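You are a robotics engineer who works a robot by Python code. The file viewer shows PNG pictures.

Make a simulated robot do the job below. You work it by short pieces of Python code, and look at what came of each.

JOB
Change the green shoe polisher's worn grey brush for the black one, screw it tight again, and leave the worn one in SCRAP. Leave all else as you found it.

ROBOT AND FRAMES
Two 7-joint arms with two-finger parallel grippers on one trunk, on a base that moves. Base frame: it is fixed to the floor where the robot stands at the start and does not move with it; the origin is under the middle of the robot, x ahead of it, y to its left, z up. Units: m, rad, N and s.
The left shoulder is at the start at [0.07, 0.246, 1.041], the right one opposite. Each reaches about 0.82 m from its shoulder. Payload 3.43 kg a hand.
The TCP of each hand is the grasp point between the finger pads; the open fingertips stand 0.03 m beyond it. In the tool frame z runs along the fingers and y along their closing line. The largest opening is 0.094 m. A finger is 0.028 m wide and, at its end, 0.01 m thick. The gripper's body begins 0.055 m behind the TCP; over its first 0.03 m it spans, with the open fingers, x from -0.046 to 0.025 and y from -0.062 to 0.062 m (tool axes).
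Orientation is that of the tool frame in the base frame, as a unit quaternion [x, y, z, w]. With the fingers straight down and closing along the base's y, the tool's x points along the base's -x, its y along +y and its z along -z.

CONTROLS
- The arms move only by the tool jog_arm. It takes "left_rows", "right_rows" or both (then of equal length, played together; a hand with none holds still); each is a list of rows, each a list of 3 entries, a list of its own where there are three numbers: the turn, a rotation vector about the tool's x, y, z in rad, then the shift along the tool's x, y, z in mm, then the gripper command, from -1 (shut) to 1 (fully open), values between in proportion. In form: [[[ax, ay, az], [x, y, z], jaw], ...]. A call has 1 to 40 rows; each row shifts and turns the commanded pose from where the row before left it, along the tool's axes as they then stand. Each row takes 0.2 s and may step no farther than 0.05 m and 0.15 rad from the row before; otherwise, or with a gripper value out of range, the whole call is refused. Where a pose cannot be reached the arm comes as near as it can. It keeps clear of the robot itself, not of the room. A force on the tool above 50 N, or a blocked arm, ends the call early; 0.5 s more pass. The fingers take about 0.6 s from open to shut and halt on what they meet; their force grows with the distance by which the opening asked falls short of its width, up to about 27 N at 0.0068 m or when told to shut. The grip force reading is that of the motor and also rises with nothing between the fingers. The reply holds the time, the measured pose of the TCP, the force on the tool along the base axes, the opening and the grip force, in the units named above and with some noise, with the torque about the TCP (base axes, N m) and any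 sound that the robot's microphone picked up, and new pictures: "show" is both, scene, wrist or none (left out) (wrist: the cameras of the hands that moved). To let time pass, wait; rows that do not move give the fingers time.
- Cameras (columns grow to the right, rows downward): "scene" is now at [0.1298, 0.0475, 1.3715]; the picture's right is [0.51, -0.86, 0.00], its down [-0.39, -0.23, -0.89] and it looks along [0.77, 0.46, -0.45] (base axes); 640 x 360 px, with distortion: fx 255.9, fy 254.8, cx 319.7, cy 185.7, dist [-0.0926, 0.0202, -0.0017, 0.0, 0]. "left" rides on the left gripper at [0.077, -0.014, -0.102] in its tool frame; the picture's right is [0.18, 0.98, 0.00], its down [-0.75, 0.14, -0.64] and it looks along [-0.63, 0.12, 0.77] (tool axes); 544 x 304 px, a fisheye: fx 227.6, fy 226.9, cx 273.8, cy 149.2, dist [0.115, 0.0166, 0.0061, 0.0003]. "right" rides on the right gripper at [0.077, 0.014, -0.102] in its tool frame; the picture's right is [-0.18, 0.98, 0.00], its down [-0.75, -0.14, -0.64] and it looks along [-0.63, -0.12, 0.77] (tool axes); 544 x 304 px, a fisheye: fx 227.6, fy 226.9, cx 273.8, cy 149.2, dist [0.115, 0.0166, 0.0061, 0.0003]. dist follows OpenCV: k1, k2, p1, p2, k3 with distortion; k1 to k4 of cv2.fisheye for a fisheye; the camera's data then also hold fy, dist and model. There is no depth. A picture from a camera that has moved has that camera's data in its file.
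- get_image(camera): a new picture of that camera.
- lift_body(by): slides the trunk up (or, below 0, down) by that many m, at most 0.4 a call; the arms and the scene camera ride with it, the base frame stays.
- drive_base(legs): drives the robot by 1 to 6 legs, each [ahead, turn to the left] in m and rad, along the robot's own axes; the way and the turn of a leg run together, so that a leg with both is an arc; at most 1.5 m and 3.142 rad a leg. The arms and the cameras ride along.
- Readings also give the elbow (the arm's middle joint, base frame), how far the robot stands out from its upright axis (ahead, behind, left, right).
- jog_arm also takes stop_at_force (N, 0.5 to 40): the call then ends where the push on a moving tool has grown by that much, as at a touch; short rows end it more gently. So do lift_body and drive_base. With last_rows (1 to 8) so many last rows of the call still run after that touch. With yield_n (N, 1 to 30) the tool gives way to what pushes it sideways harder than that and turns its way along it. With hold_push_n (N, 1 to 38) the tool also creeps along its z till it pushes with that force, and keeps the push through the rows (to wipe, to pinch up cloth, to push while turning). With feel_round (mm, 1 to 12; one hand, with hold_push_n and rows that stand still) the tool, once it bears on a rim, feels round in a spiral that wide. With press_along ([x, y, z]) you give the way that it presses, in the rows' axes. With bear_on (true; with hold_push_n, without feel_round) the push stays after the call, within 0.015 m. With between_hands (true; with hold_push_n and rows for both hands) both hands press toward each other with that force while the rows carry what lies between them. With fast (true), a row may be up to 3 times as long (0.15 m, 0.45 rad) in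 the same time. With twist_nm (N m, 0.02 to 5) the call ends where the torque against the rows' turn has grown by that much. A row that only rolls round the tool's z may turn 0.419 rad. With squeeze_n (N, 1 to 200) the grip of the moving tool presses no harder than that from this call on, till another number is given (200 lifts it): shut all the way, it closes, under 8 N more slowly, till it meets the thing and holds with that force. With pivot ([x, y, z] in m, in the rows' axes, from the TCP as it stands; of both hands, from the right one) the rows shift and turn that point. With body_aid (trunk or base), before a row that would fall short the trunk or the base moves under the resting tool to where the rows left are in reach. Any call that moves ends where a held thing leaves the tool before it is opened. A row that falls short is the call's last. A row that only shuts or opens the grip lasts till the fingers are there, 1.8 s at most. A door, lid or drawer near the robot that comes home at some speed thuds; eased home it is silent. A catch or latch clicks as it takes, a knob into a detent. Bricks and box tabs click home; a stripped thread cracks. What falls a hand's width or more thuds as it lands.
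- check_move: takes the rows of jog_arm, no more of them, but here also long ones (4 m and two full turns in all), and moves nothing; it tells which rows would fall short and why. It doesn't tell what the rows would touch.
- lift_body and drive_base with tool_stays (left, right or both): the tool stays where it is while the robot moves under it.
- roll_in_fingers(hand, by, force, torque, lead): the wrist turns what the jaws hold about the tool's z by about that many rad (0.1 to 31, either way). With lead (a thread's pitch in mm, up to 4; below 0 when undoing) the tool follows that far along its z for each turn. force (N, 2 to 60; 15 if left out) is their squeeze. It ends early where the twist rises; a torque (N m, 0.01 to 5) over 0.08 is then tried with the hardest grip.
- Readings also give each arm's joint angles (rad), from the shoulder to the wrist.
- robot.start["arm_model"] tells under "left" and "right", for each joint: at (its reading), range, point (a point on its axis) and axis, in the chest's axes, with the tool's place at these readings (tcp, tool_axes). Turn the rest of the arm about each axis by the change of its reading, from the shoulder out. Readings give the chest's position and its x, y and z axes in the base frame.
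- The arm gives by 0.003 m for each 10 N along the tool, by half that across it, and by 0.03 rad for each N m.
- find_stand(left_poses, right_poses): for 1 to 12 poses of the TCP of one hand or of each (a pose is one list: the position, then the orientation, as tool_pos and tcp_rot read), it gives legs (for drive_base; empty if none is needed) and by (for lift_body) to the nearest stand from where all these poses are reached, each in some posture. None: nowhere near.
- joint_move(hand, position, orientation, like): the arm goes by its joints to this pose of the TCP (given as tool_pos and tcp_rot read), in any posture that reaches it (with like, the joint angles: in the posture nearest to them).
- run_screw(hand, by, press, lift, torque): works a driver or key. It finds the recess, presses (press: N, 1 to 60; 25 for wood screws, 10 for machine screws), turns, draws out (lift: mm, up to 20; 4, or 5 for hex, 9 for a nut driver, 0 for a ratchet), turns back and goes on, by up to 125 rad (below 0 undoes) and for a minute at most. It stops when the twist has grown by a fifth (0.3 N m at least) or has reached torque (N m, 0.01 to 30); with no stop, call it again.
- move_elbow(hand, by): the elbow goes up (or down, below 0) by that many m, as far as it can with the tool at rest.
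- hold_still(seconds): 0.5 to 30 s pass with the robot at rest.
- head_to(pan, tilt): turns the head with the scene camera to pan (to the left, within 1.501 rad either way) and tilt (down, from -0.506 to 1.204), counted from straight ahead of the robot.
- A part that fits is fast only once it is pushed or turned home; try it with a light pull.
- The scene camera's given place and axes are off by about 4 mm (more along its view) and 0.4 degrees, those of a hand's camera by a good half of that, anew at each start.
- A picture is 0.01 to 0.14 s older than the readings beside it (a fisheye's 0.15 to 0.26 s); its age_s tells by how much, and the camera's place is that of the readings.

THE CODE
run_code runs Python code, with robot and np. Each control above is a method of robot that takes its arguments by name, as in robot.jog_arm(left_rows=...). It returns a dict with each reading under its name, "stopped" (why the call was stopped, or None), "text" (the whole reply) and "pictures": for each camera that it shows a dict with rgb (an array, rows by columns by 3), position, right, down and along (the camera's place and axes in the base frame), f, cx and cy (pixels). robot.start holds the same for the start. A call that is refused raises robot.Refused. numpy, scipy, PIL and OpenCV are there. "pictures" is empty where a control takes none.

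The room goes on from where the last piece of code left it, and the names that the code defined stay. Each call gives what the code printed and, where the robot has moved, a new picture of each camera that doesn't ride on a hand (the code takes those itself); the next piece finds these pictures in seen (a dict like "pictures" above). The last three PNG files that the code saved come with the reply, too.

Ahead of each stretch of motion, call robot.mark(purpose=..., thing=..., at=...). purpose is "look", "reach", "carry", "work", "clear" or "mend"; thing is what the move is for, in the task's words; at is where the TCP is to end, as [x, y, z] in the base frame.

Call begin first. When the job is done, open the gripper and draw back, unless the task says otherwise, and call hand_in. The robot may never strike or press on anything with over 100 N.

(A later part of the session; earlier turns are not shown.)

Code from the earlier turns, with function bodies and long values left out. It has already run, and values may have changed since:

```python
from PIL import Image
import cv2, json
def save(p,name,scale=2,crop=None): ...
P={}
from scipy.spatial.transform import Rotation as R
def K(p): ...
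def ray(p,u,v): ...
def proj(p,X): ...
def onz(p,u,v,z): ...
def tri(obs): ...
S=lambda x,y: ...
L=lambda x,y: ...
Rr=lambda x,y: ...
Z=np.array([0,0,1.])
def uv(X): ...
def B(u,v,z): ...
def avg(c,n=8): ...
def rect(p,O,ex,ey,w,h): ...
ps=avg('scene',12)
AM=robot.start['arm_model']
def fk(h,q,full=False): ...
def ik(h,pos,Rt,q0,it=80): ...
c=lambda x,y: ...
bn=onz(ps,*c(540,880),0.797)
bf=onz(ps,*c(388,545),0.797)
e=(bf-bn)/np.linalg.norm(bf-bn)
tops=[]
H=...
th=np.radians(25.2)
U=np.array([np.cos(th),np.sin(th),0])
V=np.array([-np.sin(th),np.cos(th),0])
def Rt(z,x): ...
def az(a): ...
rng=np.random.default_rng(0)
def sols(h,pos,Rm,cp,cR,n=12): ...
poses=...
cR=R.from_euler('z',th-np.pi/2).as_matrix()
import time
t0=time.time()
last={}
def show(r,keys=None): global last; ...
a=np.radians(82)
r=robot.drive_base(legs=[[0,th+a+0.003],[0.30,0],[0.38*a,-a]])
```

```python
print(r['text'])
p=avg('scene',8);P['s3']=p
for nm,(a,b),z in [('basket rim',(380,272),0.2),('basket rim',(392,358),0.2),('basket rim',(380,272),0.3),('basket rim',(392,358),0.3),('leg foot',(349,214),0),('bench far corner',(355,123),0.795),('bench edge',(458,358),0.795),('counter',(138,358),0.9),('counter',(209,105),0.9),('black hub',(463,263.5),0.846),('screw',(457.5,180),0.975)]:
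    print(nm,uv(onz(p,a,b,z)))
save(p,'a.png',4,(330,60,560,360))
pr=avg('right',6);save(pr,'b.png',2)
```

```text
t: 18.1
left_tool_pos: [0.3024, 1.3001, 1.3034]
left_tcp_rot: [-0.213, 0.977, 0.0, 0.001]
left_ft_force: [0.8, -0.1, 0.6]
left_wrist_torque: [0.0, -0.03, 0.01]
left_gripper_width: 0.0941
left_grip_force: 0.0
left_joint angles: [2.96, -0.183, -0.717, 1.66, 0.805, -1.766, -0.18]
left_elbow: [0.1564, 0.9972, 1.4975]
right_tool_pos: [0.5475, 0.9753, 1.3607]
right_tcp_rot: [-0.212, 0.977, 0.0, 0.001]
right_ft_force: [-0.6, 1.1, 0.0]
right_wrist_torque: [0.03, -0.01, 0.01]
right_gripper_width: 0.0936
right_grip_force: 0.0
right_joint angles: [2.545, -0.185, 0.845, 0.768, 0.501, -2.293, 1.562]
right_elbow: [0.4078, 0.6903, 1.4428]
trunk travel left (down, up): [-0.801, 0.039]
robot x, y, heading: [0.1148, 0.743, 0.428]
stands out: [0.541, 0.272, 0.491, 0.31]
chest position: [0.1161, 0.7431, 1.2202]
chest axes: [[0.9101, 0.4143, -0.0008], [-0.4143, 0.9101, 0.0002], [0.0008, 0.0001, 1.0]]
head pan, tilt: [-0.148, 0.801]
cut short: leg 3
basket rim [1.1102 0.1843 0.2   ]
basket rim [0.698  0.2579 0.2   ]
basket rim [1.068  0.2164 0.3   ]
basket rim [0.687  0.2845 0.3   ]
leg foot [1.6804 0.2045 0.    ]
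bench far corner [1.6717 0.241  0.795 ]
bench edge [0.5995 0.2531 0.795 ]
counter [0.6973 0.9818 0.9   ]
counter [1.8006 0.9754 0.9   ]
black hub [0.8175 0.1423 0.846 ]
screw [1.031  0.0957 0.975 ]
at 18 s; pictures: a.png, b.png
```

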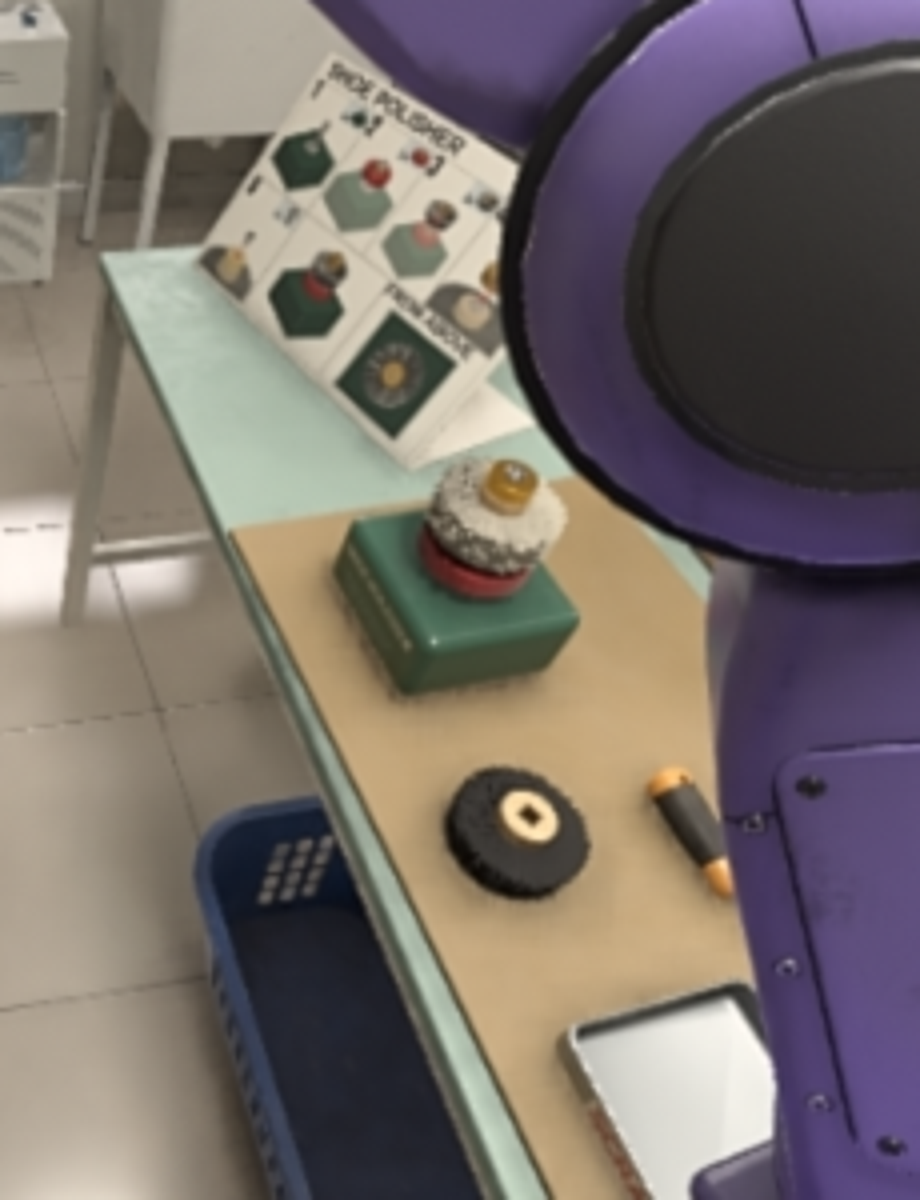

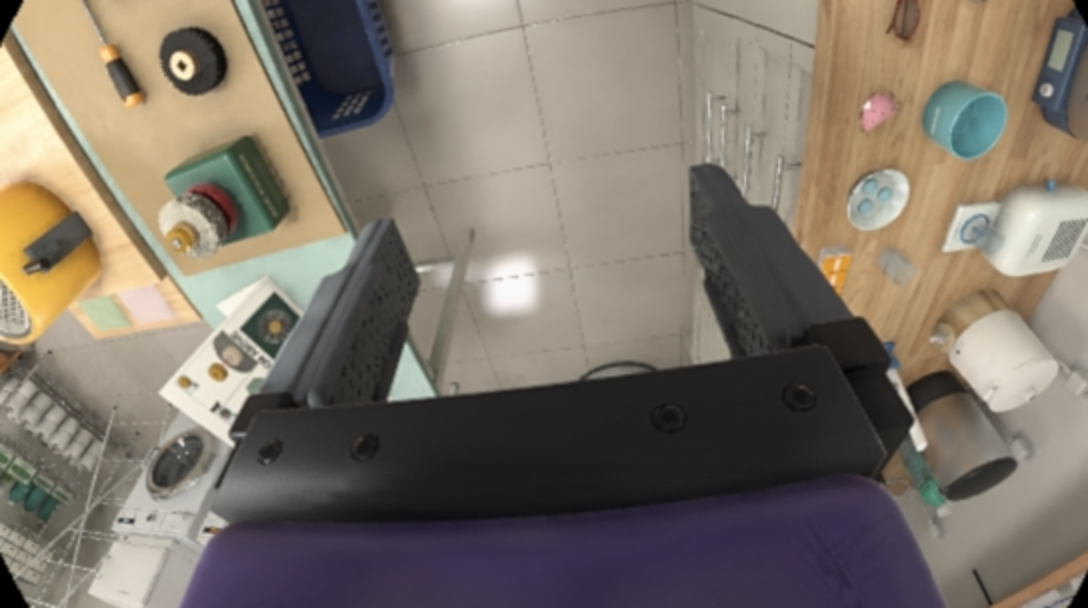

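```python
X,e=tri([(p,382.5,266.5),(pr,192,57)]);print(uv(X),e)
robot.mark(purpose='reach',thing='shoe polisher',at=B(0.96,0.06,1.36).tolist())
a=np.radians(89.3)
r=robot.drive_base(legs=[[0.44,0],[0.07*a,-a]])
show(r)
```

```text
[1.0681 0.2115 0.3664] [[0.9, -0.6], [0.8, -0.7]]
t 24.7 stopped: None
left uvz [1.3741 0.1553 1.3032] x [-0.018  1.     0.   ] z [ 0.  0. -1.] w 0.0941 g 0.0 F [-1.  -0.1 -0.4] T [0. 0. 0.] q [2.96, -0.182, -0.717, 1.66, 0.803, -1.765, -0.18] elb [1.16 0.41 1.5 ]
right uvz [0.9772 0.0606 1.361 ] x [-0.018  1.    -0.001] z [-0.002 -0.001 -1.   ] w 0.0936 g 0.0 F [0.7 1.8 0.3] T [ 0.05  0.02 -0.02] q [2.546, -0.183, 0.845, 0.773, 0.499, -2.29, 1.56] elb [0.77 0.3  1.44]
base [0.9357 0.5434] -88.7 chest z 1.2212
at 25 s; pictures: scene
```

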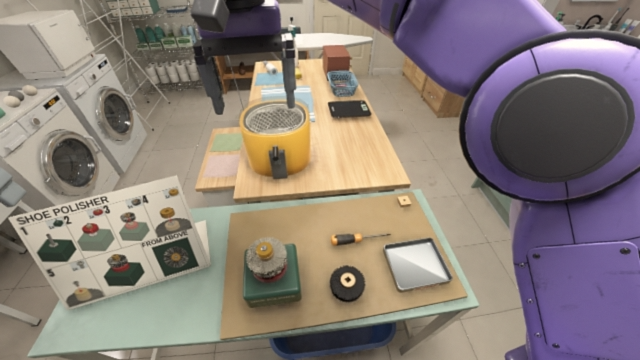

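```python
ps=avg('scene',10);pl=avg('left',10);pr=avg('right',10)
P['s4'],P['l4'],P['r4']=ps,pl,pr
save(ps,'a.png',6,(230,185,470,320))
save(ps,'b.png',6,(0,170,220,320))
Image.fromarray(cv2.resize(np.vstack([pl['rgb'],pr['rgb']]),None,fx=2,fy=2,interpolation=cv2.INTER_CUBIC)).save('c.png')
```

```text
at 25 s; pictures: a.png, b.png, c.png
```

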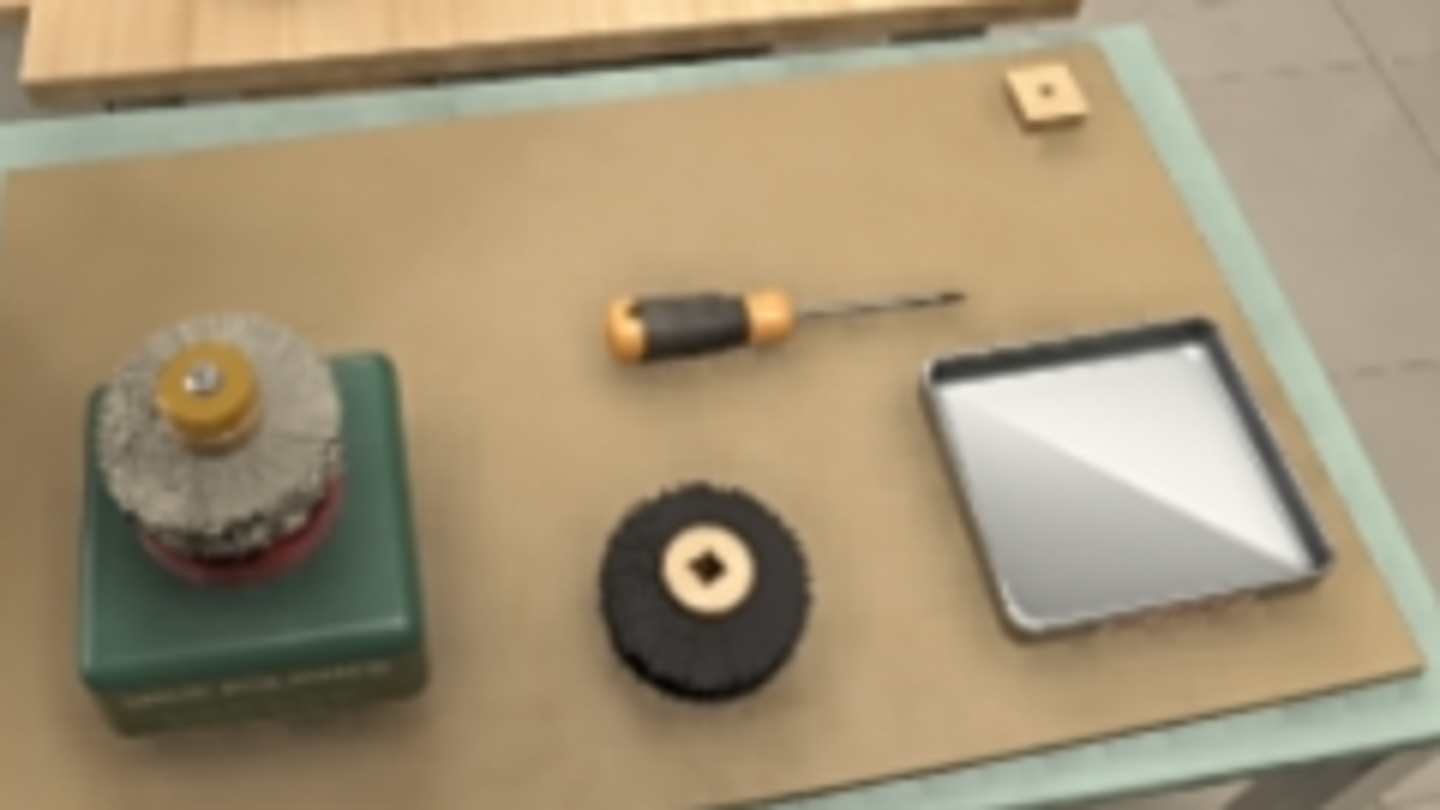

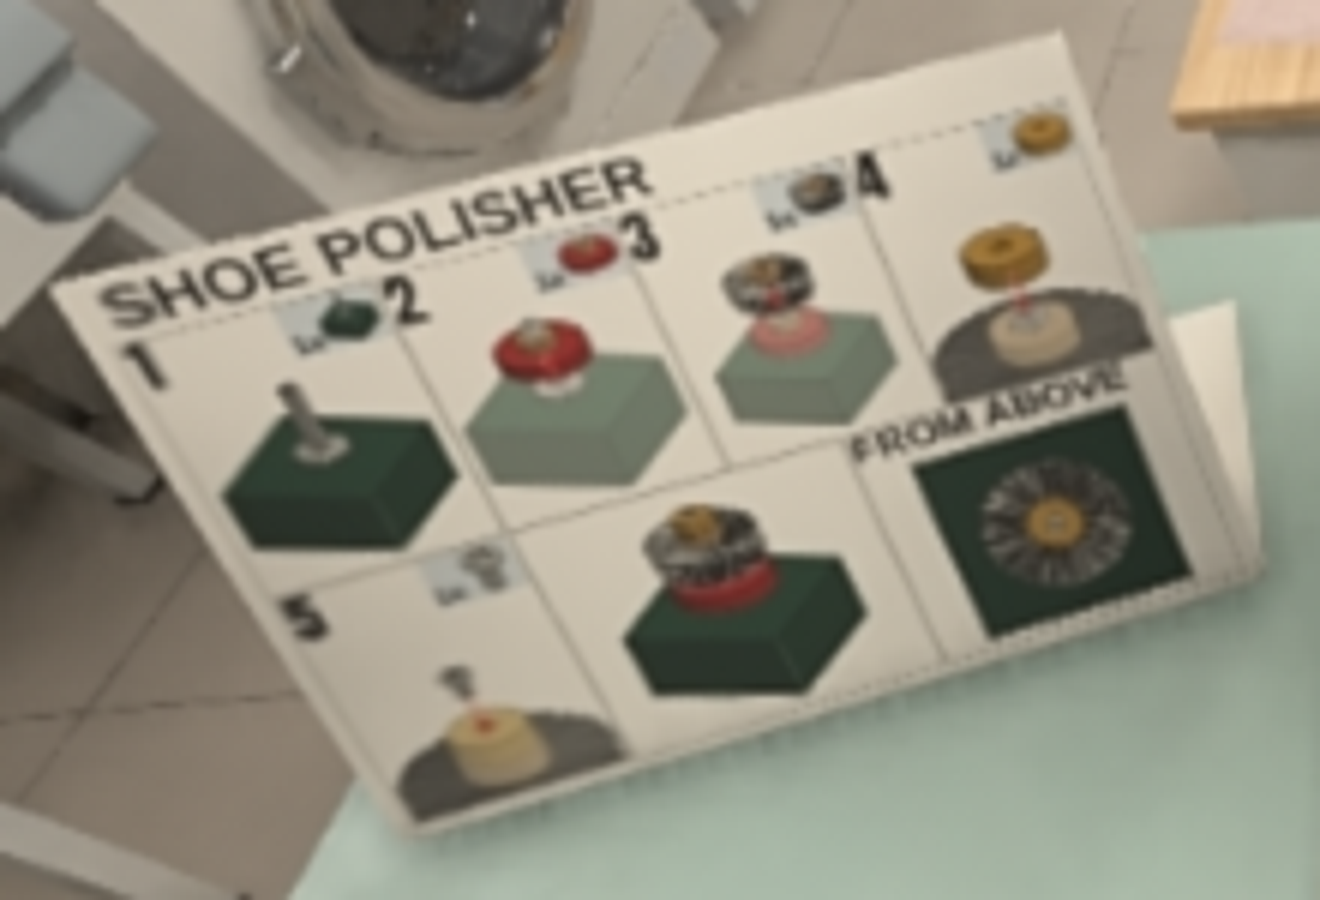

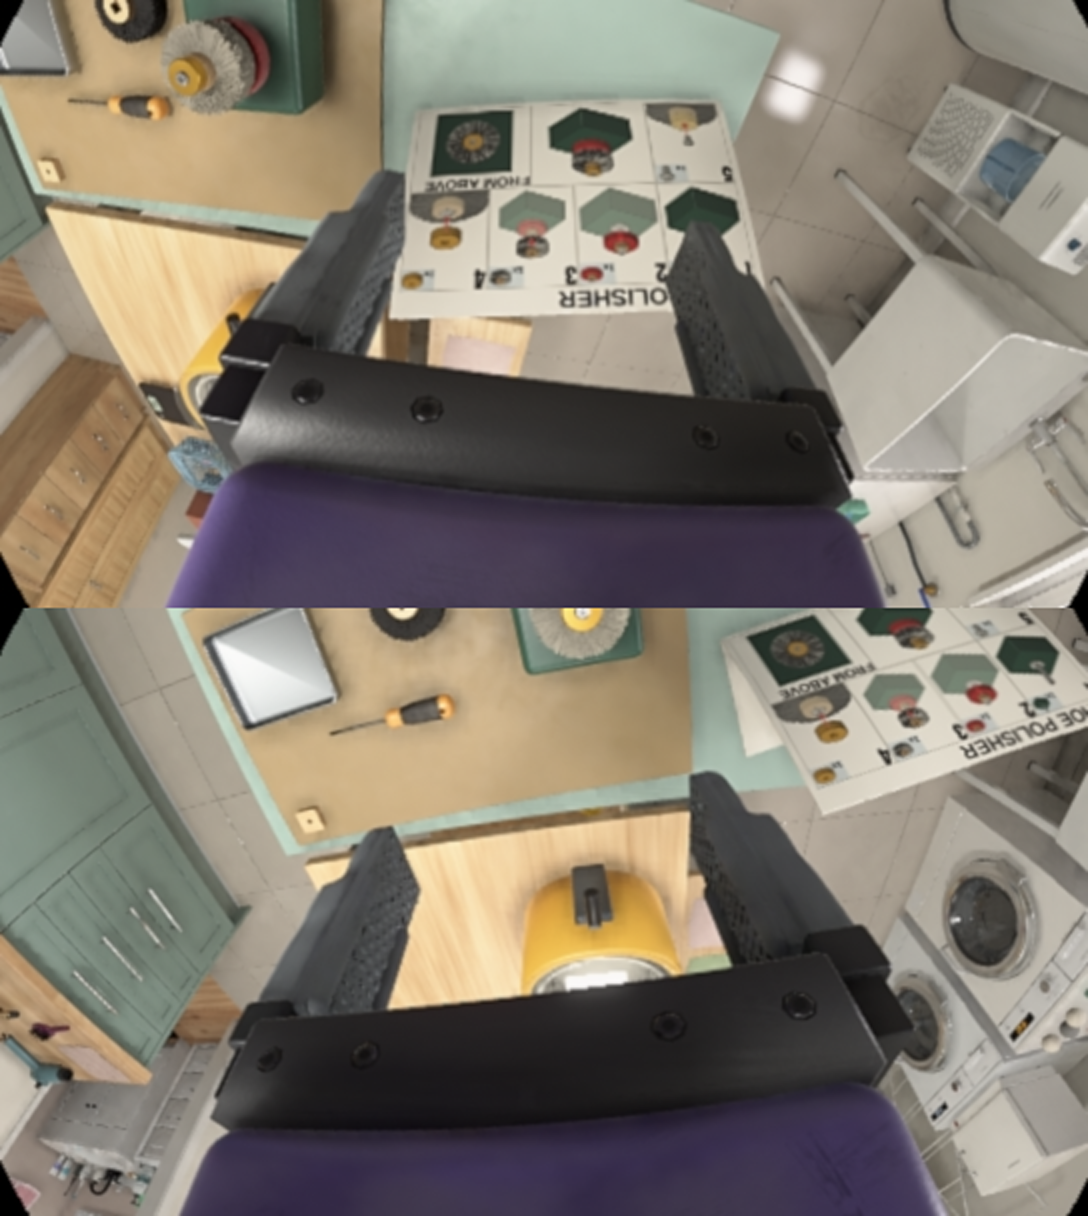

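```python
def zoom(p,cx,cy,half=15,size=360,marks=None,step=5,gamma=1.0):
    s=size/(2*half)
    M=np.array([[s,0,-(cx-half)*s],[0,s,-(cy-half)*s]])
    src=(255*(np.asarray(p['rgb'])/255.)**gamma).astype(np.uint8)
    im=cv2.warpAffine(src,M,(size,size),flags=cv2.INTER_CUBIC)
    for x in range(int(np.ceil((cx-half)/step))*step,int(cx+half)+1,step):
        X=int(round((x-cx+half)*s));cv2.line(im,(X,0),(X,8),(0,255,255),1);cv2.putText(im,str(x),(X-12,20),0,0.38,(0,255,255),1)
    for y in range(int(np.ceil((cy-half)/step))*step,int(cy+half)+1,step):
        Y=int(round((y-cy+half)*s));cv2.line(im,(0,Y),(8,Y),(0,255,255),1);cv2.putText(im,str(y),(10,Y+4),0,0.38,(0,255,255),1)
    if marks is not None:
        for m in np.atleast_2d(marks):
            cv2.circle(im,(int(round((m[0]-cx+half)*s)),int(round((m[1]-cy+half)*s))),1,(0,255,0),-1)
    return im
def sheet(ims,name,cols=4):
    while len(ims)%cols: ims=ims+[np.zeros_like(ims[0])]
    Image.fromarray(np.vstack([np.hstack(ims[i:i+cols]) for i in range(0,len(ims),cols)])).save(name)
sheet([zoom(ps,264,248),zoom(ps,348,279),zoom(ps,404,200),zoom(ps,385,235),
zoom(pl,91,38),zoom(pl,58,5),zoom(pl,24,86),zoom(pl,40,50),
zoom(pr,291,2),zoom(pr,200,2),zoom(pr,155,106),zoom(pr,170,62)],'a.png')
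sheet([zoom(ps,348,238,20,480),zoom(pl,70,53,20,480),zoom(pr,210,52,20,480),zoom(ps,266,258,30,480),zoom(pl,106,33,30,480),zoom(pr,290,10,30,480)],'b.png',3)
```

```text
at 25 s; pictures: a.png, b.png
```

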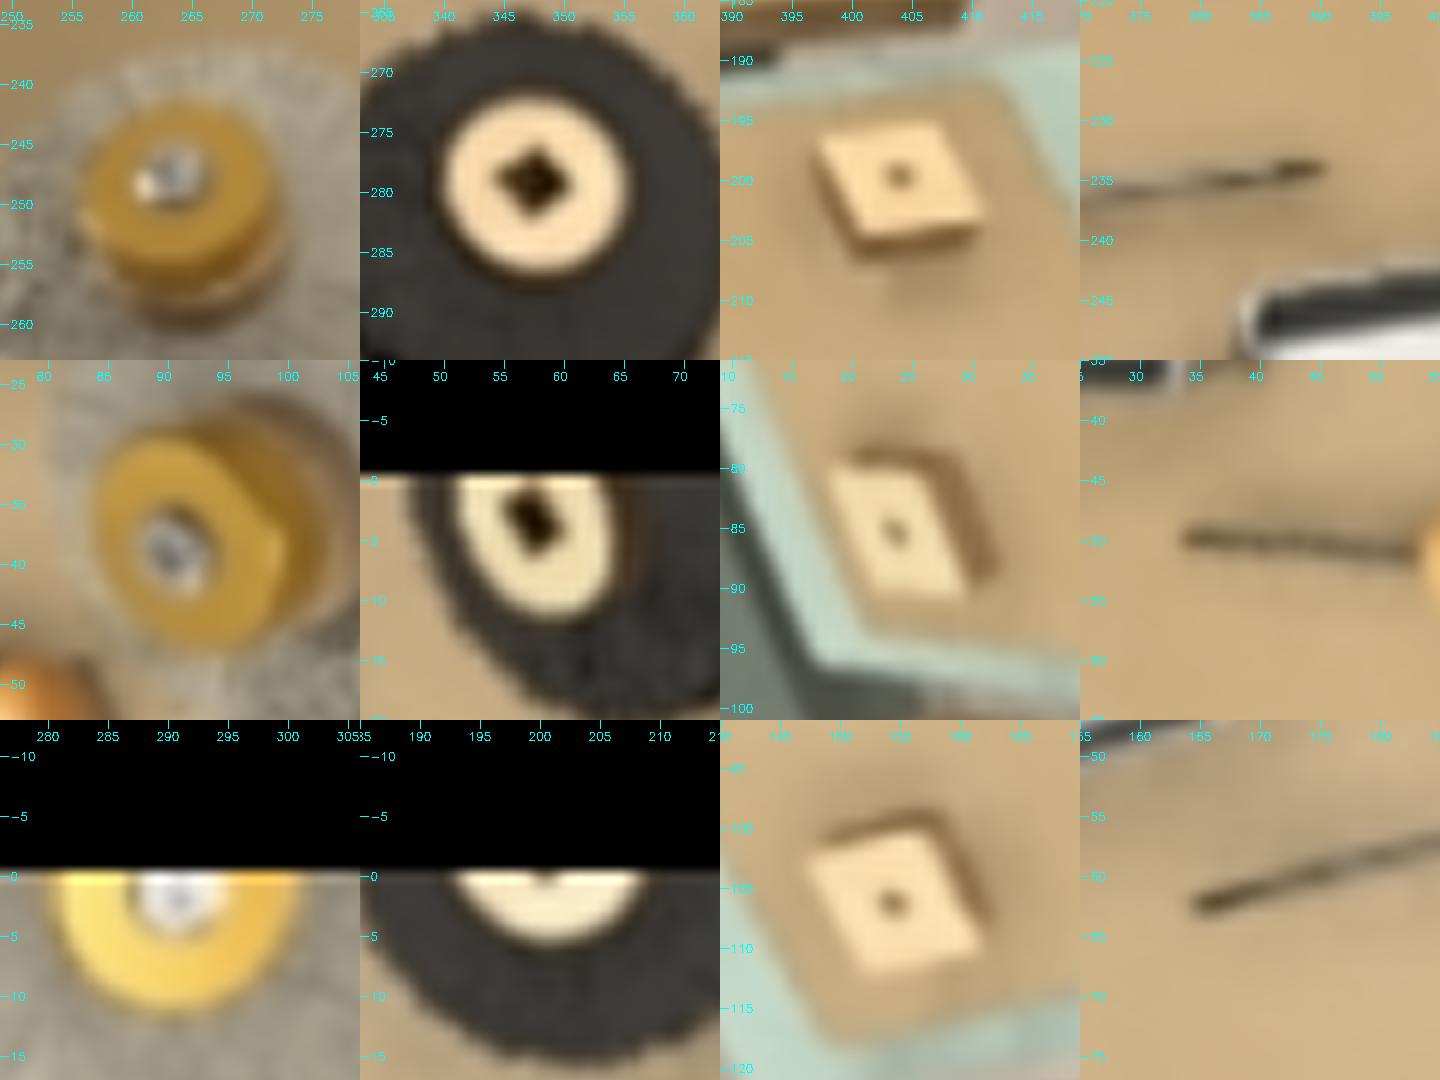

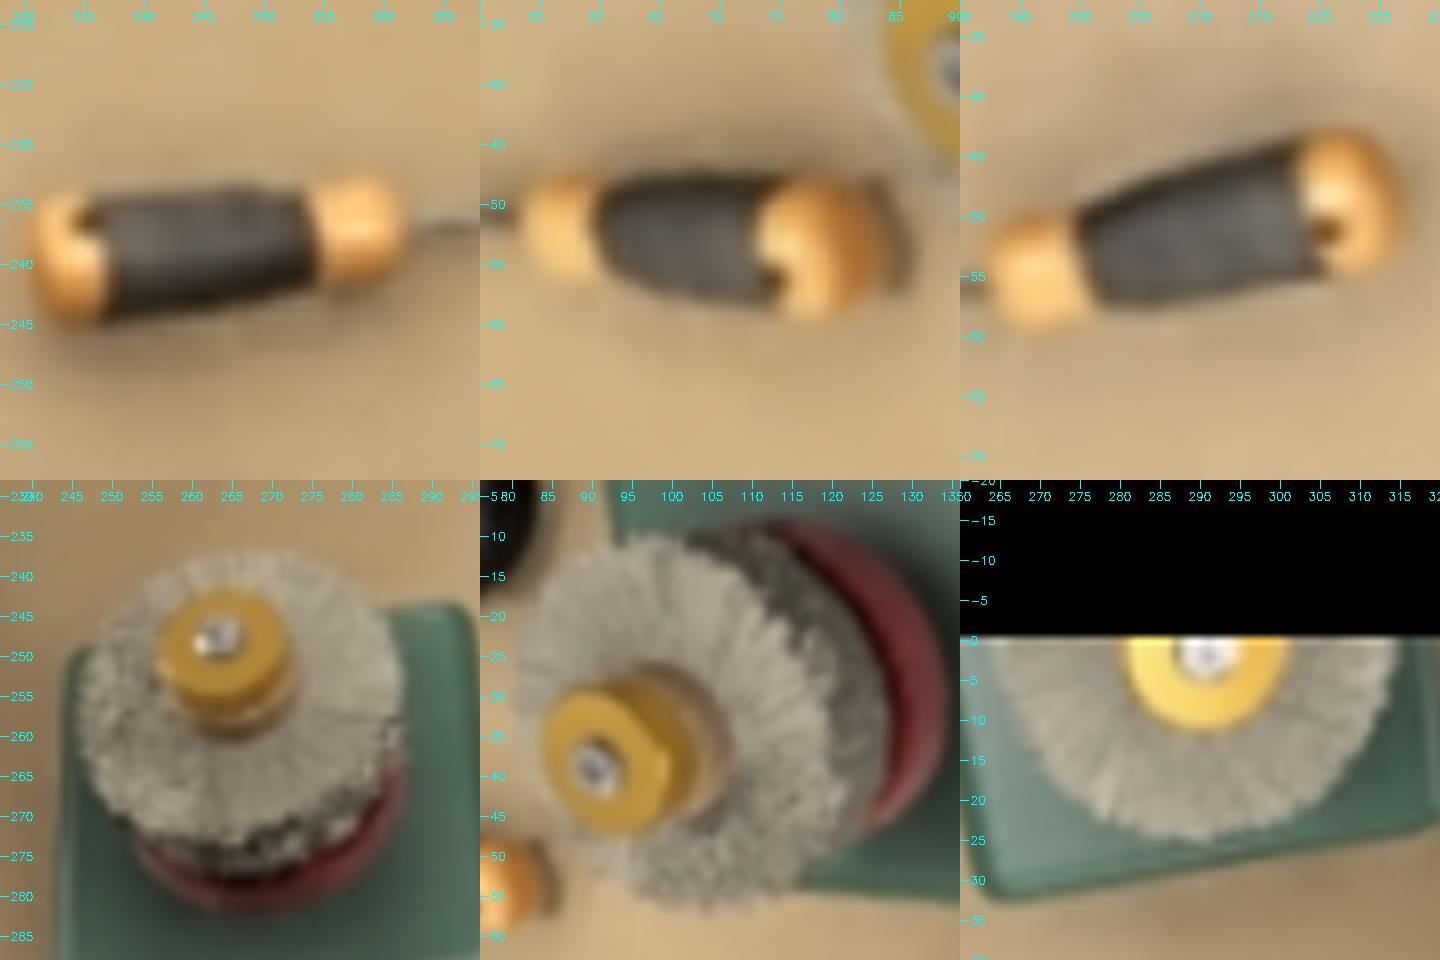

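```python
from scipy.optimize import least_squares
CAL={'s':np.zeros(6),'l':np.zeros(6),'r':np.zeros(6)}
def cal(p,c):
    c=CAL[c] if isinstance(c,str) else c
    M=np.stack([p['right'],p['down'],p['along']],1);M2=M@R.from_rotvec(c[3:]).as_matrix()
    q=dict(p);q['position']=p['position']+M@c[:3];q['right'],q['down'],q['along']=M2.T
    return q
def C(n): return cal(P[n],n[0])
OBS={'screw':[('s4',263.4,247.4),('l4',90.5,39.1),('r4',291.0,1.7)],
'black':[('s4',347.5,279.2),('l4',57.5,3.3),('r4',200.5,-2.3)],
'block':[('s4',404,199.7),('l4',23.6,85.3),('r4',154.5,106.2)],
'tip':[('s4',390.3,233.9),('l4',33.7,49.9),('r4',164.4,62.6)],
'hole':[('s4',335.2,236.3),('l4',74.3,56.2),('r4',220.5,51.3)]}
PT={}
def bundle(verbose=True):
    names=list(OBS);X0=[tri([(P[n],a,b) for n,a,b in OBS[k]])[0] for k in names]
    sg={'s':np.r_[.003,.003,.005,[.006]*3],'l':np.r_[.002,.002,.003,[.0035]*3],'r':np.r_[.002,.002,.003,[.0035]*3]}
    def f(x):
        cs={c:x[6*i:6*i+6] for i,c in enumerate('slr')};res=[cs[c]/sg[c] for c in 'slr']
        for j,k in enumerate(names):
            X=x[18+3*j:21+3*j]
            for n,a,b in OBS[k]:
                sig=np.hypot(0.35,0.0004*230/np.linalg.norm(X0[j]-P[n]['position']))
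                res.append((proj(cal(P[n],cs[n[0]]),X)[0]-[a,b])/sig)
        return np.concatenate(res)
    s=least_squares(f,np.r_[np.zeros(18),np.ravel(X0)],x_scale=0.001)
    cov=np.linalg.inv(s.jac.T@s.jac);sd=np.sqrt(np.diag(cov))
    for i,c in enumerate('slr'):
        CAL[c]=s.x[6*i:6*i+6]
        if verbose: print(c,(CAL[c]*1000).round(1),(sd[6*i:6*i+6]*1000).round(1))
    for j,k in enumerate(names):
        PT[k]=s.x[18+3*j:21+3*j]
        if verbose: print(k,uv(PT[k]),(sd[18+3*j:21+3*j]*1000).round(1),[(n,(proj(C(n),PT[k])[0]-[a,b]).round(1).tolist()) for n,a,b in OBS[k]])
bundle()
for nm,n,a,b,z in [('h front','s4',362,237.2,.818),('h end','s4',330.5,240,.818),('h front','r4',192.3,55.7,.818),('h end','r4',226.8,47.8,.818),('black start','r4',200.5,53.8,.82),('black end','r4',218.5,49.3,.82),('w1','r4',218,43.6,.818),('w2','r4',220.5,55,.818),('w1','r4',195.5,50,.818),('w2','r4',197.5,59.3,.818),('hub l','s4',340,279.2,.848),('hub r','s4',355.2,279.2,.848),('br l','s4',329.6,282,.83),('br r','s4',364.5,282,.83),('cap l','r4',281,1,.975),('cap r','r4',301,1,.975),('head l','r4',287.3,1.5,.975),('head r','r4',294.8,1.5,.975)]:
    print(nm,uv(onz(C(n),a,b,z)))
for a,b in [(925,362),(1212,315),(1335,570),(1015,640)]:
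    print('tray',uv(onz(C('s4'),230+a/6-.5,185+b/6-.5,0.826)))
```

```text
s [ 0.3  0.5 -1.9 -4.7  2.8  0.9] [2.5 2.5 3.6 3.8 4.3 4. ]
l [-0.3  0.  -0.7 -1.  -1.9 -1.2] [2.  1.7 2.6 3.1 3.1 2.8]
r [ 0.5  0.1  1.2 -0.   2.2  0.6] [1.8 1.8 2.4 3.1 2.9 2.9]
screw [1.0187 0.0934 0.99  ] [2.  2.5 4.6] [('s4', [-0.2, -0.0]), ('l4', [-0.0, -0.1]), ('r4', [-0.1, 0.1])]
black [0.811  0.1341 0.8423] [3.2 3.2 6.9] [('s4', [0.2, -0.2]), ('l4', [0.1, 0.1]), ('r4', [0.0, -0.4])]
block [ 0.5399 -0.1438  0.8179] [5.6 8.3 9.3] [('s4', [0.1, 0.0]), ('l4', [-0.0, 0.0]), ('r4', [0.1, -0.0])]
tip [ 0.6324 -0.015   0.8046] [4.7 5.8 8.6] [('s4', [-0.0, 0.2]), ('l4', [-0.1, -0.1]), ('r4', [0.1, 0.2])]
hole [ 0.8203 -0.0139  0.8321] [2.9 4.4 7.3] [('s4', [-0.0, 0.1]), ('l4', [-0.0, 0.0]), ('r4', [-0.0, 0.1])]
h front [ 0.7328 -0.0081  0.818 ]
h end [ 0.8351 -0.0114  0.818 ]
h front [ 0.7318 -0.0116  0.818 ]
h end [ 0.8367 -0.0109  0.818 ]
black start [ 0.7582 -0.0112  0.82  ]
black end [ 0.813  -0.0098  0.82  ]
w1 [0.8156 0.0057 0.818 ]
w2 [ 0.8135 -0.0275  0.818 ]
w1 [0.7467 0.0023 0.818 ]
w2 [ 0.7434 -0.0253  0.818 ]
hub l [0.8331 0.1343 0.848 ]
hub r [0.7918 0.14   0.848 ]
br l [0.8608 0.131  0.83  ]
br r [0.7642 0.1444 0.83  ]
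cap l [1.001  0.0965 0.975 ]
cap r [1.039 0.091 0.975]
head l [1.0128 0.0938 0.975 ]
head r [1.027  0.0917 0.975 ]
tray [0.6743 0.0336 0.826 ]
tray [0.5109 0.0284 0.826 ]
tray [0.5108 0.1748 0.826 ]
tray [0.6759 0.1827 0.826 ]
at 25 s; pictures: none, as the robot has not moved
```

```python
from scipy.spatial.transform import Slerp
from scipy.ndimage import gaussian_filter1d
JAW={'left':1.0,'right':1.0}
def jw(w): return float(np.clip(2*w/0.094-1,-1,1))
def pose(h,r=None):
    r=r or last
    return np.array(r[h+'_tool_pos']),R.from_quat(r[h+'_tcp_rot']).as_matrix()
def path(h,wps,n=None,step=0.04,astep=0.125,start=None,blend=0.04):
    p0,R0=start or pose(h)
    Ps=[p0]+[w[0] for w in wps];Rs=R.from_matrix([R0]+[w[1] for w in wps]);J=[JAW[h]]
    for w in wps: J.append(w[2] if len(w)>2 and w[2] is not None else J[-1])
    d=[max(np.linalg.norm(Ps[i+1]-Ps[i])/step,(Rs[i].inv()*Rs[i+1]).magnitude()/astep,1e-3) for i in range(len(wps))]
    T=np.r_[0,np.cumsum(d)];n0=max(2,int(np.ceil(T[-1]))+2)
    if n=='count': return n0
    n=n or n0
    w=np.minimum(np.minimum(np.arange(1,n+1),np.arange(n,0,-1))/3,1);s=np.r_[0,np.cumsum(w)]/w.sum()*T[-1];s=np.clip(s,0,T[-1])
    tt=np.linspace(0,T[-1],401);PP=np.stack([np.interp(tt,T,np.array(Ps)[:,k]) for k in range(3)],1)
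    if len(wps)>1 and blend:
        E=np.vstack([2*PP[0]-PP[:0:-1],PP,2*PP[-1]-PP[-2::-1]]);PP=gaussian_filter1d(E,400*blend,axis=0)[400:801]
    pos=np.stack([np.interp(s,tt,PP[:,k]) for k in range(3)],1);rs=Slerp(T,Rs)(s);js=np.interp(s,T,J)
    return [[(rs[i].inv()*rs[i+1]).as_rotvec().tolist(),(rs[i].inv().apply(pos[i+1]-pos[i])*1000).tolist(),float(js[i+1])] for i in range(n)]
def mkrows(left=None,right=None,step=0.04,astep=0.125,n=None,blend=0.04):
    W={h:w for h,w in (('left',left),('right',right)) if w}
    n=n or max(path(h,w,'count',step,astep) for h,w in W.items())
    return {h+'_rows':path(h,w,n,step,astep,blend=blend) for h,w in W.items()}
def check(**k):
    rows=mkrows(**k);print(len(list(rows.values())[0]),'rows');r=robot.check_move(**rows);print(r['text']);return r
def go(left=None,right=None,step=0.04,astep=0.125,n=None,blend=0.04,**kw):
    rows=mkrows(left,right,step,astep,n,blend)
    r=robot.jog_arm(**rows,**kw)
    for k,v in rows.items(): JAW[k[:-5]]=v[-1][2]
    show(r)
    for h,w in (('left',left),('right',right)):
        if w: p_,R_=pose(h);print(h,'err mm',(uv(p_-w[-1][0])*1000).round(1),'deg',np.degrees(R.from_matrix(R_@w[-1][1].T).magnitude()).round(2))
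    return r
Rd=Rt(-Z,-U)
dH=(-U-Z)/2**.5;zH=(U-Z)/2**.5
H0=B(0.88,0.06,1.10)
RrH=Rt(zH,dH);RlH=Rt(dH,V)
check(right=[(B(0.76,-0.011,1.03),Rd,jw(.06)),(B(0.747,-0.011,0.91),Rd,jw(.06)),(B(0.747,-0.011,0.835),Rd),(B(0.76,-0.011,0.92),Rd),(H0,RrH)])
check(left=[(H0-dH*0.16,RlH,jw(.06)),(H0-dH*0.06,RlH),(B(1.019,0.093,1.2),Rt(-Z,V)),(B(1.019,0.093,1.165),Rt(-Z,V))])
check(left=[(H0-dH*0.2,RlH,jw(.06)),(H0-dH*0.06,RlH)],right=[(H0-U*.05,RrH,jw(.03)),(H0,RrH)])
def chest(r=None):
    r=r or last;return np.array(r['chest position']),np.array(r['chest axes']).T
cp,cR=chest()
for nm,h,pos,Rm in [('rH','right',H0,RrH),('lH','left',H0-dH*.06,RlH),('lS','left',B(1.019,0.093,1.165),Rt(-Z,V)),('cap','right',B(1.019,0.093,1.0),Rt(-Z,az(135)))]:
    print(nm)
    for m,q in sols(h,pos,Rm,cp,cR,24)[:8]: print('  ',round(m,2),q.round(2),uv(cp+cR@fk(h,q,True)[2][3]).round(2))
```

```text
28 rows
every row is in reach
22 rows
left hand would fall short: row 15, 16, 17, 18, 19, 20 (row 15: the arm would meet the robot's body; short by 0.007 m and 0.105 rad; no clear posture reaches the last pose from here; it does with the base 0.1 m ahead and 0.0 to the left; it does with the tool turned by [0.105, -0.244, 0.0] rad about the base axes; with body_aid the robot looks for a place from which the rows are in reach)
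17 rows
every row is in reach
rH
   0.63 [1.86 0.9  1.27 1.89 2.02 0.98 2.03] [0.49 0.27 1.27]
   0.61 [ 2.35  0.64  0.66  1.89  0.03 -0.76 -1.14] [0.54 0.28 1.38]
   0.35 [ 1.05  0.8   2.22  1.89 -0.96 -1.5  -0.18] [0.5  0.27 1.13]
   0.25 [0.97 0.75 2.32 1.89 1.22 1.59 2.07] [0.51 0.27 1.11]
   0.24 [ 2.64 -0.16  0.03  1.89 -2.32  1.22  0.59] [0.74 0.31 1.46]
   0.19 [-0.93  2.38 -2.29  1.89 -0.25 -0.81 -0.9 ] [0.51 0.28 1.34]
   0.16 [0.91 0.7  2.41 1.89 1.13 1.67 2.04] [0.52 0.27 1.09]
   0.15 [0.9  0.69 2.42 1.89 1.12 1.68 2.03] [0.53 0.27 1.09]
lH
   0.56 [ 1.54  0.64  1.76  1.76  1.62  1.23 -2.45] [1.34 0.23 1.22]
   0.43 [ 1.23  0.53  2.13  1.76  1.24  1.53 -2.49] [1.31 0.23 1.15]
   0.38 [ 2.59  0.09  0.45  1.76  0.9  -0.88  0.07] [1.2  0.31 1.45]
   0.33 [ 2.63 -0.01  0.37  1.76  1.09 -0.97 -0.01] [1.17 0.32 1.46]
   0.33 [ 1.14  0.48  2.24  1.77 -1.04 -1.63  1.6 ] [1.3  0.23 1.13]
   0.3 [ 1.12  0.46  2.27  1.77 -1.05 -1.66  1.61] [1.3  0.23 1.12]
   0.24 [ 1.07  0.43  2.32  1.76  1.02  1.72 -2.56] [1.29 0.23 1.11]
   0.15 [ 2.7  -0.25  0.21  1.76  1.46 -1.18 -0.1 ] [1.11 0.34 1.46]
lS
   0.63 [ 2.34  0.47  1.08  1.77 -0.42 -1.66  1.55] [1.29 0.28 1.4 ]
   0.32 [ 2.58  0.3   0.79  1.77  2.09  1.44 -2.69] [1.25 0.31 1.45]
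   0.27 [ 2.7   0.17  0.65  1.77 -0.06 -1.34  1.11] [1.22 0.34 1.47]
   0.27 [ 1.73  0.55  1.76  1.77  0.94  2.28 -2.73] [1.32 0.23 1.27]
   0.02 [ 1.44  0.45  2.1   1.77 -0.32 -2.84  2.54] [1.29 0.21 1.2 ]
   0.02 [ 1.44  0.45  2.1   1.77 -0.32 -2.84  2.54] [1.29 0.21 1.2 ]
cap
   0.51 [ 1.42  0.11  1.65  1.48 -1.08 -1.98  1.25] [0.7  0.18 1.18]
   0.13 [1.21 0.07 1.88 1.48 0.36 2.26 2.88] [0.71 0.2  1.13]
   0.06 [ 2.33 -0.34  0.64  1.48 -0.06 -1.    0.4 ] [0.81 0.26 1.39]
   0.02 [ 2.35 -0.36  0.62  1.48  2.59  0.99  2.98] [0.81 0.27 1.39]
   0.02 [ 2.36 -0.38  0.6   1.48  2.64  0.98  2.96] [0.82 0.27 1.39]
at 25 s; pictures: scene
```

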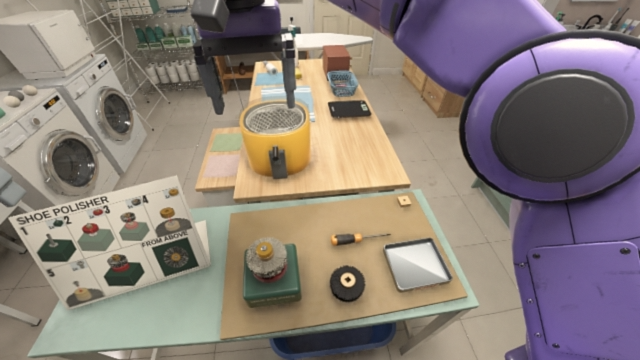

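```python
robot.mark(purpose='reach',thing='screwdriver',at=B(0.747,-0.011,0.835).tolist())
r=go(right=[(B(0.77,-0.011,1.02),Rd,jw(.06)),(B(0.747,-0.011,0.895),Rd,jw(.06))],blend=0.08)
P['r5']=avg('right',6);save(P['r5'],'a.png',2.5)
print(proj(C('r5'),[PT['tip'],PT['hole'],PT['black'],PT['block'],PT['screw']]))
```

```text
t 28.9 stopped: None
left uvz [1.3737 0.1549 1.3033] x [-0.018  1.     0.   ] z [ 0.  0. -1.] w 0.0941 g 0.1 F [ 0.5 -0.3  0.5] T [0.   0.01 0.  ] q [2.96, -0.182, -0.717, 1.66, 0.803, -1.765, -0.18] elb [1.15 0.41 1.5 ]
right uvz [ 0.7492 -0.0124  0.8953] x [-1.    -0.002  0.003] z [-0.003  0.007 -1.   ] w 0.0588 g 0.1 F [ 0.3 -0.  -0.1] T [-0.03 -0.01 -0.01] q [1.772, 0.546, 0.874, 1.457, -0.963, -1.199, -0.456] elb [0.56 0.21 1.26]
base [0.9357 0.5434] -88.7 chest z 1.2208
  | right joints allow a turn about the tool's z of: [4.538, -2.618]
right err mm [ 2.2 -1.4  0.3] deg 0.42
[[ 235.5919  -71.798 ]
 [ 283.5161  156.9541]
 [ 436.7659  134.0364]
 [  24.217  -136.2556]
 [ 399.8283  349.8678]]
at 29 s; pictures: scene, a.png
```

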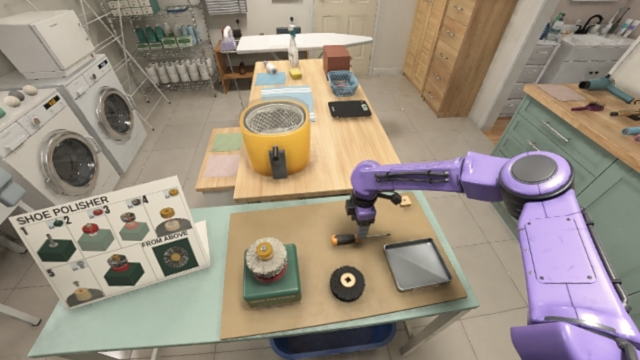

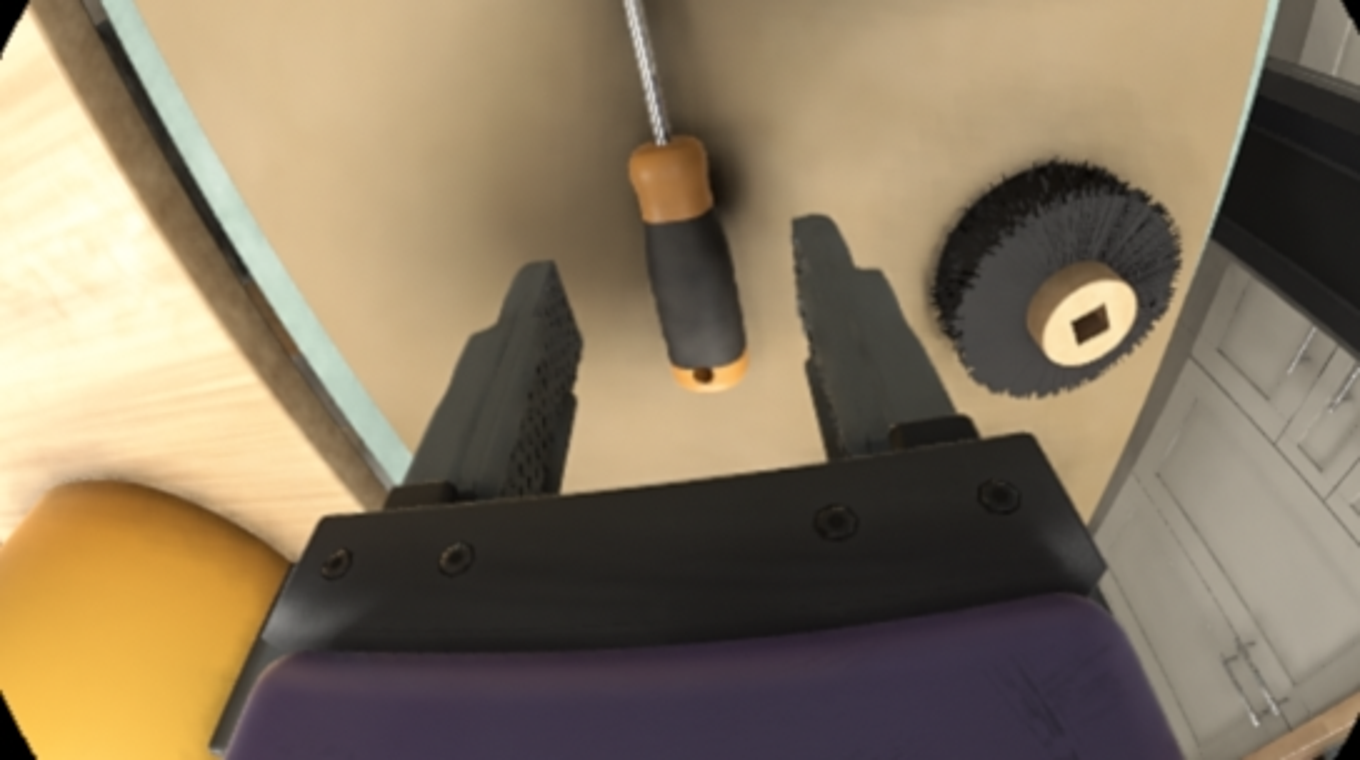

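```python
r=robot.get_image(camera='right');print(r.keys())
sheet([zoom(P['r5'],281,150,20,480),zoom(P['r5'],435,128,30,480),zoom(P['r5'],267,68,25,480)],'a.png',3)
OBS['hole'].append(('r5',280.8,149.6));OBS['black'].append(('r5',435.7,129.2))
bundle()
for nm,a,b,z in [('shaft0',251.7,0,.815),('shaft1',264.2,56,.817),('collarL',251,68,.818),('collarR',282.7,62,.818),('rearL',262,124,.819),('rearR',295.5,118,.819)]:
    print(nm,uv(onz(C('r5'),a,b,z)))
print(uv(P['r5']['position']),uv(pose('right')[0]+pose('right')[1]@[0.077,0.014,-0.102]))
```

```text
dict_keys(['stopped', 'text', 'taken', 'pictures'])
s [ 0.5  0.6 -2.3 -5.2  5.4  0.9] [2.4 2.4 3.3 3.5 3.3 4. ]
l [ 0.   0.  -0.3 -0.7 -0.8 -1.1] [1.8 1.7 2.3 2.9 2.6 2.6]
r [-0.1  0.6  1.7 -0.7  1.3 -0.1] [1.2 1.6 2.  2.7 2.3 2.8]
screw [1.0175 0.0923 0.9869] [1.  1.4 2.4] [('s4', [-0.2, 0.0]), ('l4', [-0.0, -0.1]), ('r4', [-0.2, 0.1])]
black [0.8086 0.1333 0.8384] [1.1 1.4 2.3] [('s4', [0.1, -0.3]), ('l4', [0.0, 0.1]), ('r4', [0.1, -0.4]), ('r5', [-0.0, -0.1])]
block [ 0.5335 -0.1477  0.8115] [2.6 3.4 4.5] [('s4', [0.1, 0.0]), ('l4', [-0.0, 0.1]), ('r4', [0.1, -0.0])]
tip [ 0.6275 -0.0174  0.7987] [2.  2.2 3.9] [('s4', [-0.0, 0.2]), ('l4', [-0.1, -0.1]), ('r4', [0.1, 0.2])]
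hole [ 0.8167 -0.0165  0.8257] [1.1 1.  2.5] [('s4', [0.1, 0.2]), ('l4', [0.1, 0.0]), ('r4', [-0.1, 0.2]), ('r5', [0.0, 0.1])]
shaft0 [ 0.6836 -0.0148  0.815 ]
shaft1 [ 0.7263 -0.0144  0.817 ]
collarL [ 0.7337 -0.0268  0.818 ]
collarR [ 0.7336 -0.0008  0.818 ]
rearL [ 0.788  -0.0294  0.819 ]
rearR [0.7872 0.0022 0.819 ]
[0.6731 0.0025 0.9978] [0.6725 0.0008 0.9976]
at 29 s; pictures: a.png
```

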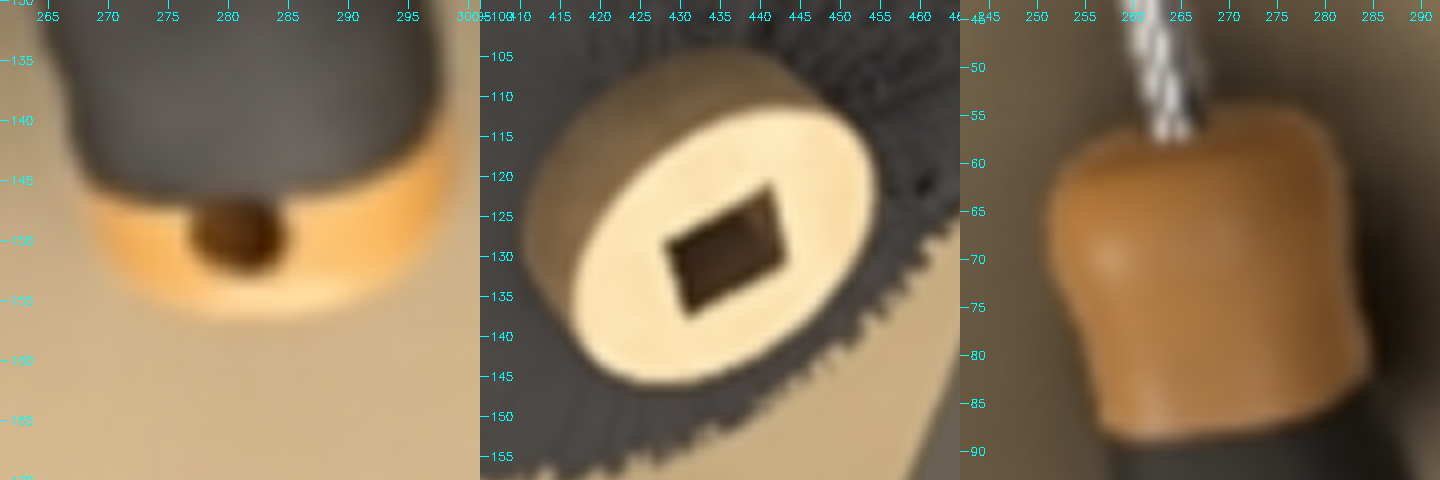

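```python
for h in ['left','right']:
    p_,R_=pose(h)
    for i in range(3):
        c_=robot.get_image(camera=h)['pictures'][h]
        print(h,R_.T@(c_['position']-p_),R_.T@c_['right'],R_.T@c_['along'])
DRV=B(0.747,-0.0142,0.8305)
r=go(right=[(DRV,Rd)],step=0.012,stop_at_force=6)
def grip(h,j,n=1,**kw):
    r=robot.jog_arm(**{h+'_rows':[[[0,0,0],[0,0,0],j]]*n},**kw);JAW[h]=j;show(r);return r
if r['stopped'] is None:
    r=grip('right',-1,2)
P['r6']=avg('right',4);save(P['r6'],'a.png',2)
```

```text
left [ 0.0759 -0.0141 -0.1019] [0.1847 0.9828 0.0008] [-0.6298  0.1177  0.7677]
left [ 0.0759 -0.0141 -0.1019] [0.1847 0.9828 0.0008] [-0.6298  0.1177  0.7677]
left [ 0.0759 -0.0141 -0.1019] [0.1847 0.9828 0.0008] [-0.6298  0.1177  0.7677]
right [ 0.0763  0.0157 -0.1022] [-0.1854  0.9826  0.0027] [-0.6303 -0.1211  0.7669]
right [ 0.0763  0.0157 -0.1022] [-0.1854  0.9826  0.0027] [-0.6303 -0.1211  0.7669]
right [ 0.0763  0.0157 -0.1022] [-0.1854  0.9826  0.0027] [-0.6303 -0.1211  0.7669]
t 32.1 stopped: None
left uvz [1.3738 0.155  1.3033] x [-0.018  1.     0.   ] z [ 0.  0. -1.] w 0.0941 g 0.0 F [-0.9  0.4  0.7] T [-0.03 -0.03  0.  ] q [2.96, -0.182, -0.717, 1.658, 0.805, -1.768, -0.178] elb [1.15 0.41 1.5 ]
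right uvz [ 0.7474 -0.0132  0.83  ] x [-1.    -0.002 -0.005] z [ 0.005 -0.005 -1.   ] w 0.0588 g 0.1 F [ 0.1 -0.9 -0.3] T [-0.02  0.01  0.01] q [1.625, 0.497, 0.867, 1.34, -1.042, -1.077, -0.517] elb [0.58 0.2  1.22]
base [0.9357 0.5434] -88.7 chest z 1.2194
  | right joints allow a turn about the tool's z of: [4.712, -2.618]
right err mm [ 0.4  1.  -0.5] deg 0.42
t 33.1 stopped: None
left uvz [1.3739 0.1551 1.3032] x [-0.018  1.     0.   ] z [ 0.  0. -1.] w 0.0941 g 0.1 F [-0.9  0.5  0.5] T [-0.01 -0.02  0.02] q [2.96, -0.182, -0.717, 1.658, 0.805, -1.768, -0.178] elb [1.15 0.41 1.5 ]
right uvz [ 0.7474 -0.0134  0.8296] x [-1.    -0.002 -0.005] z [ 0.005 -0.005 -1.   ] w 0.027 g 27.4 F [-0.4  0.3  0.8] T [0.01 0.   0.01] q [1.623, 0.496, 0.867, 1.339, -1.04, -1.077, -0.518] elb [0.58 0.2  1.21]
base [0.9357 0.5434] -88.7 chest z 1.2194
  | right joints allow a turn about the tool's z of: [4.712, -2.618]
at 33 s; pictures: scene, a.png
```

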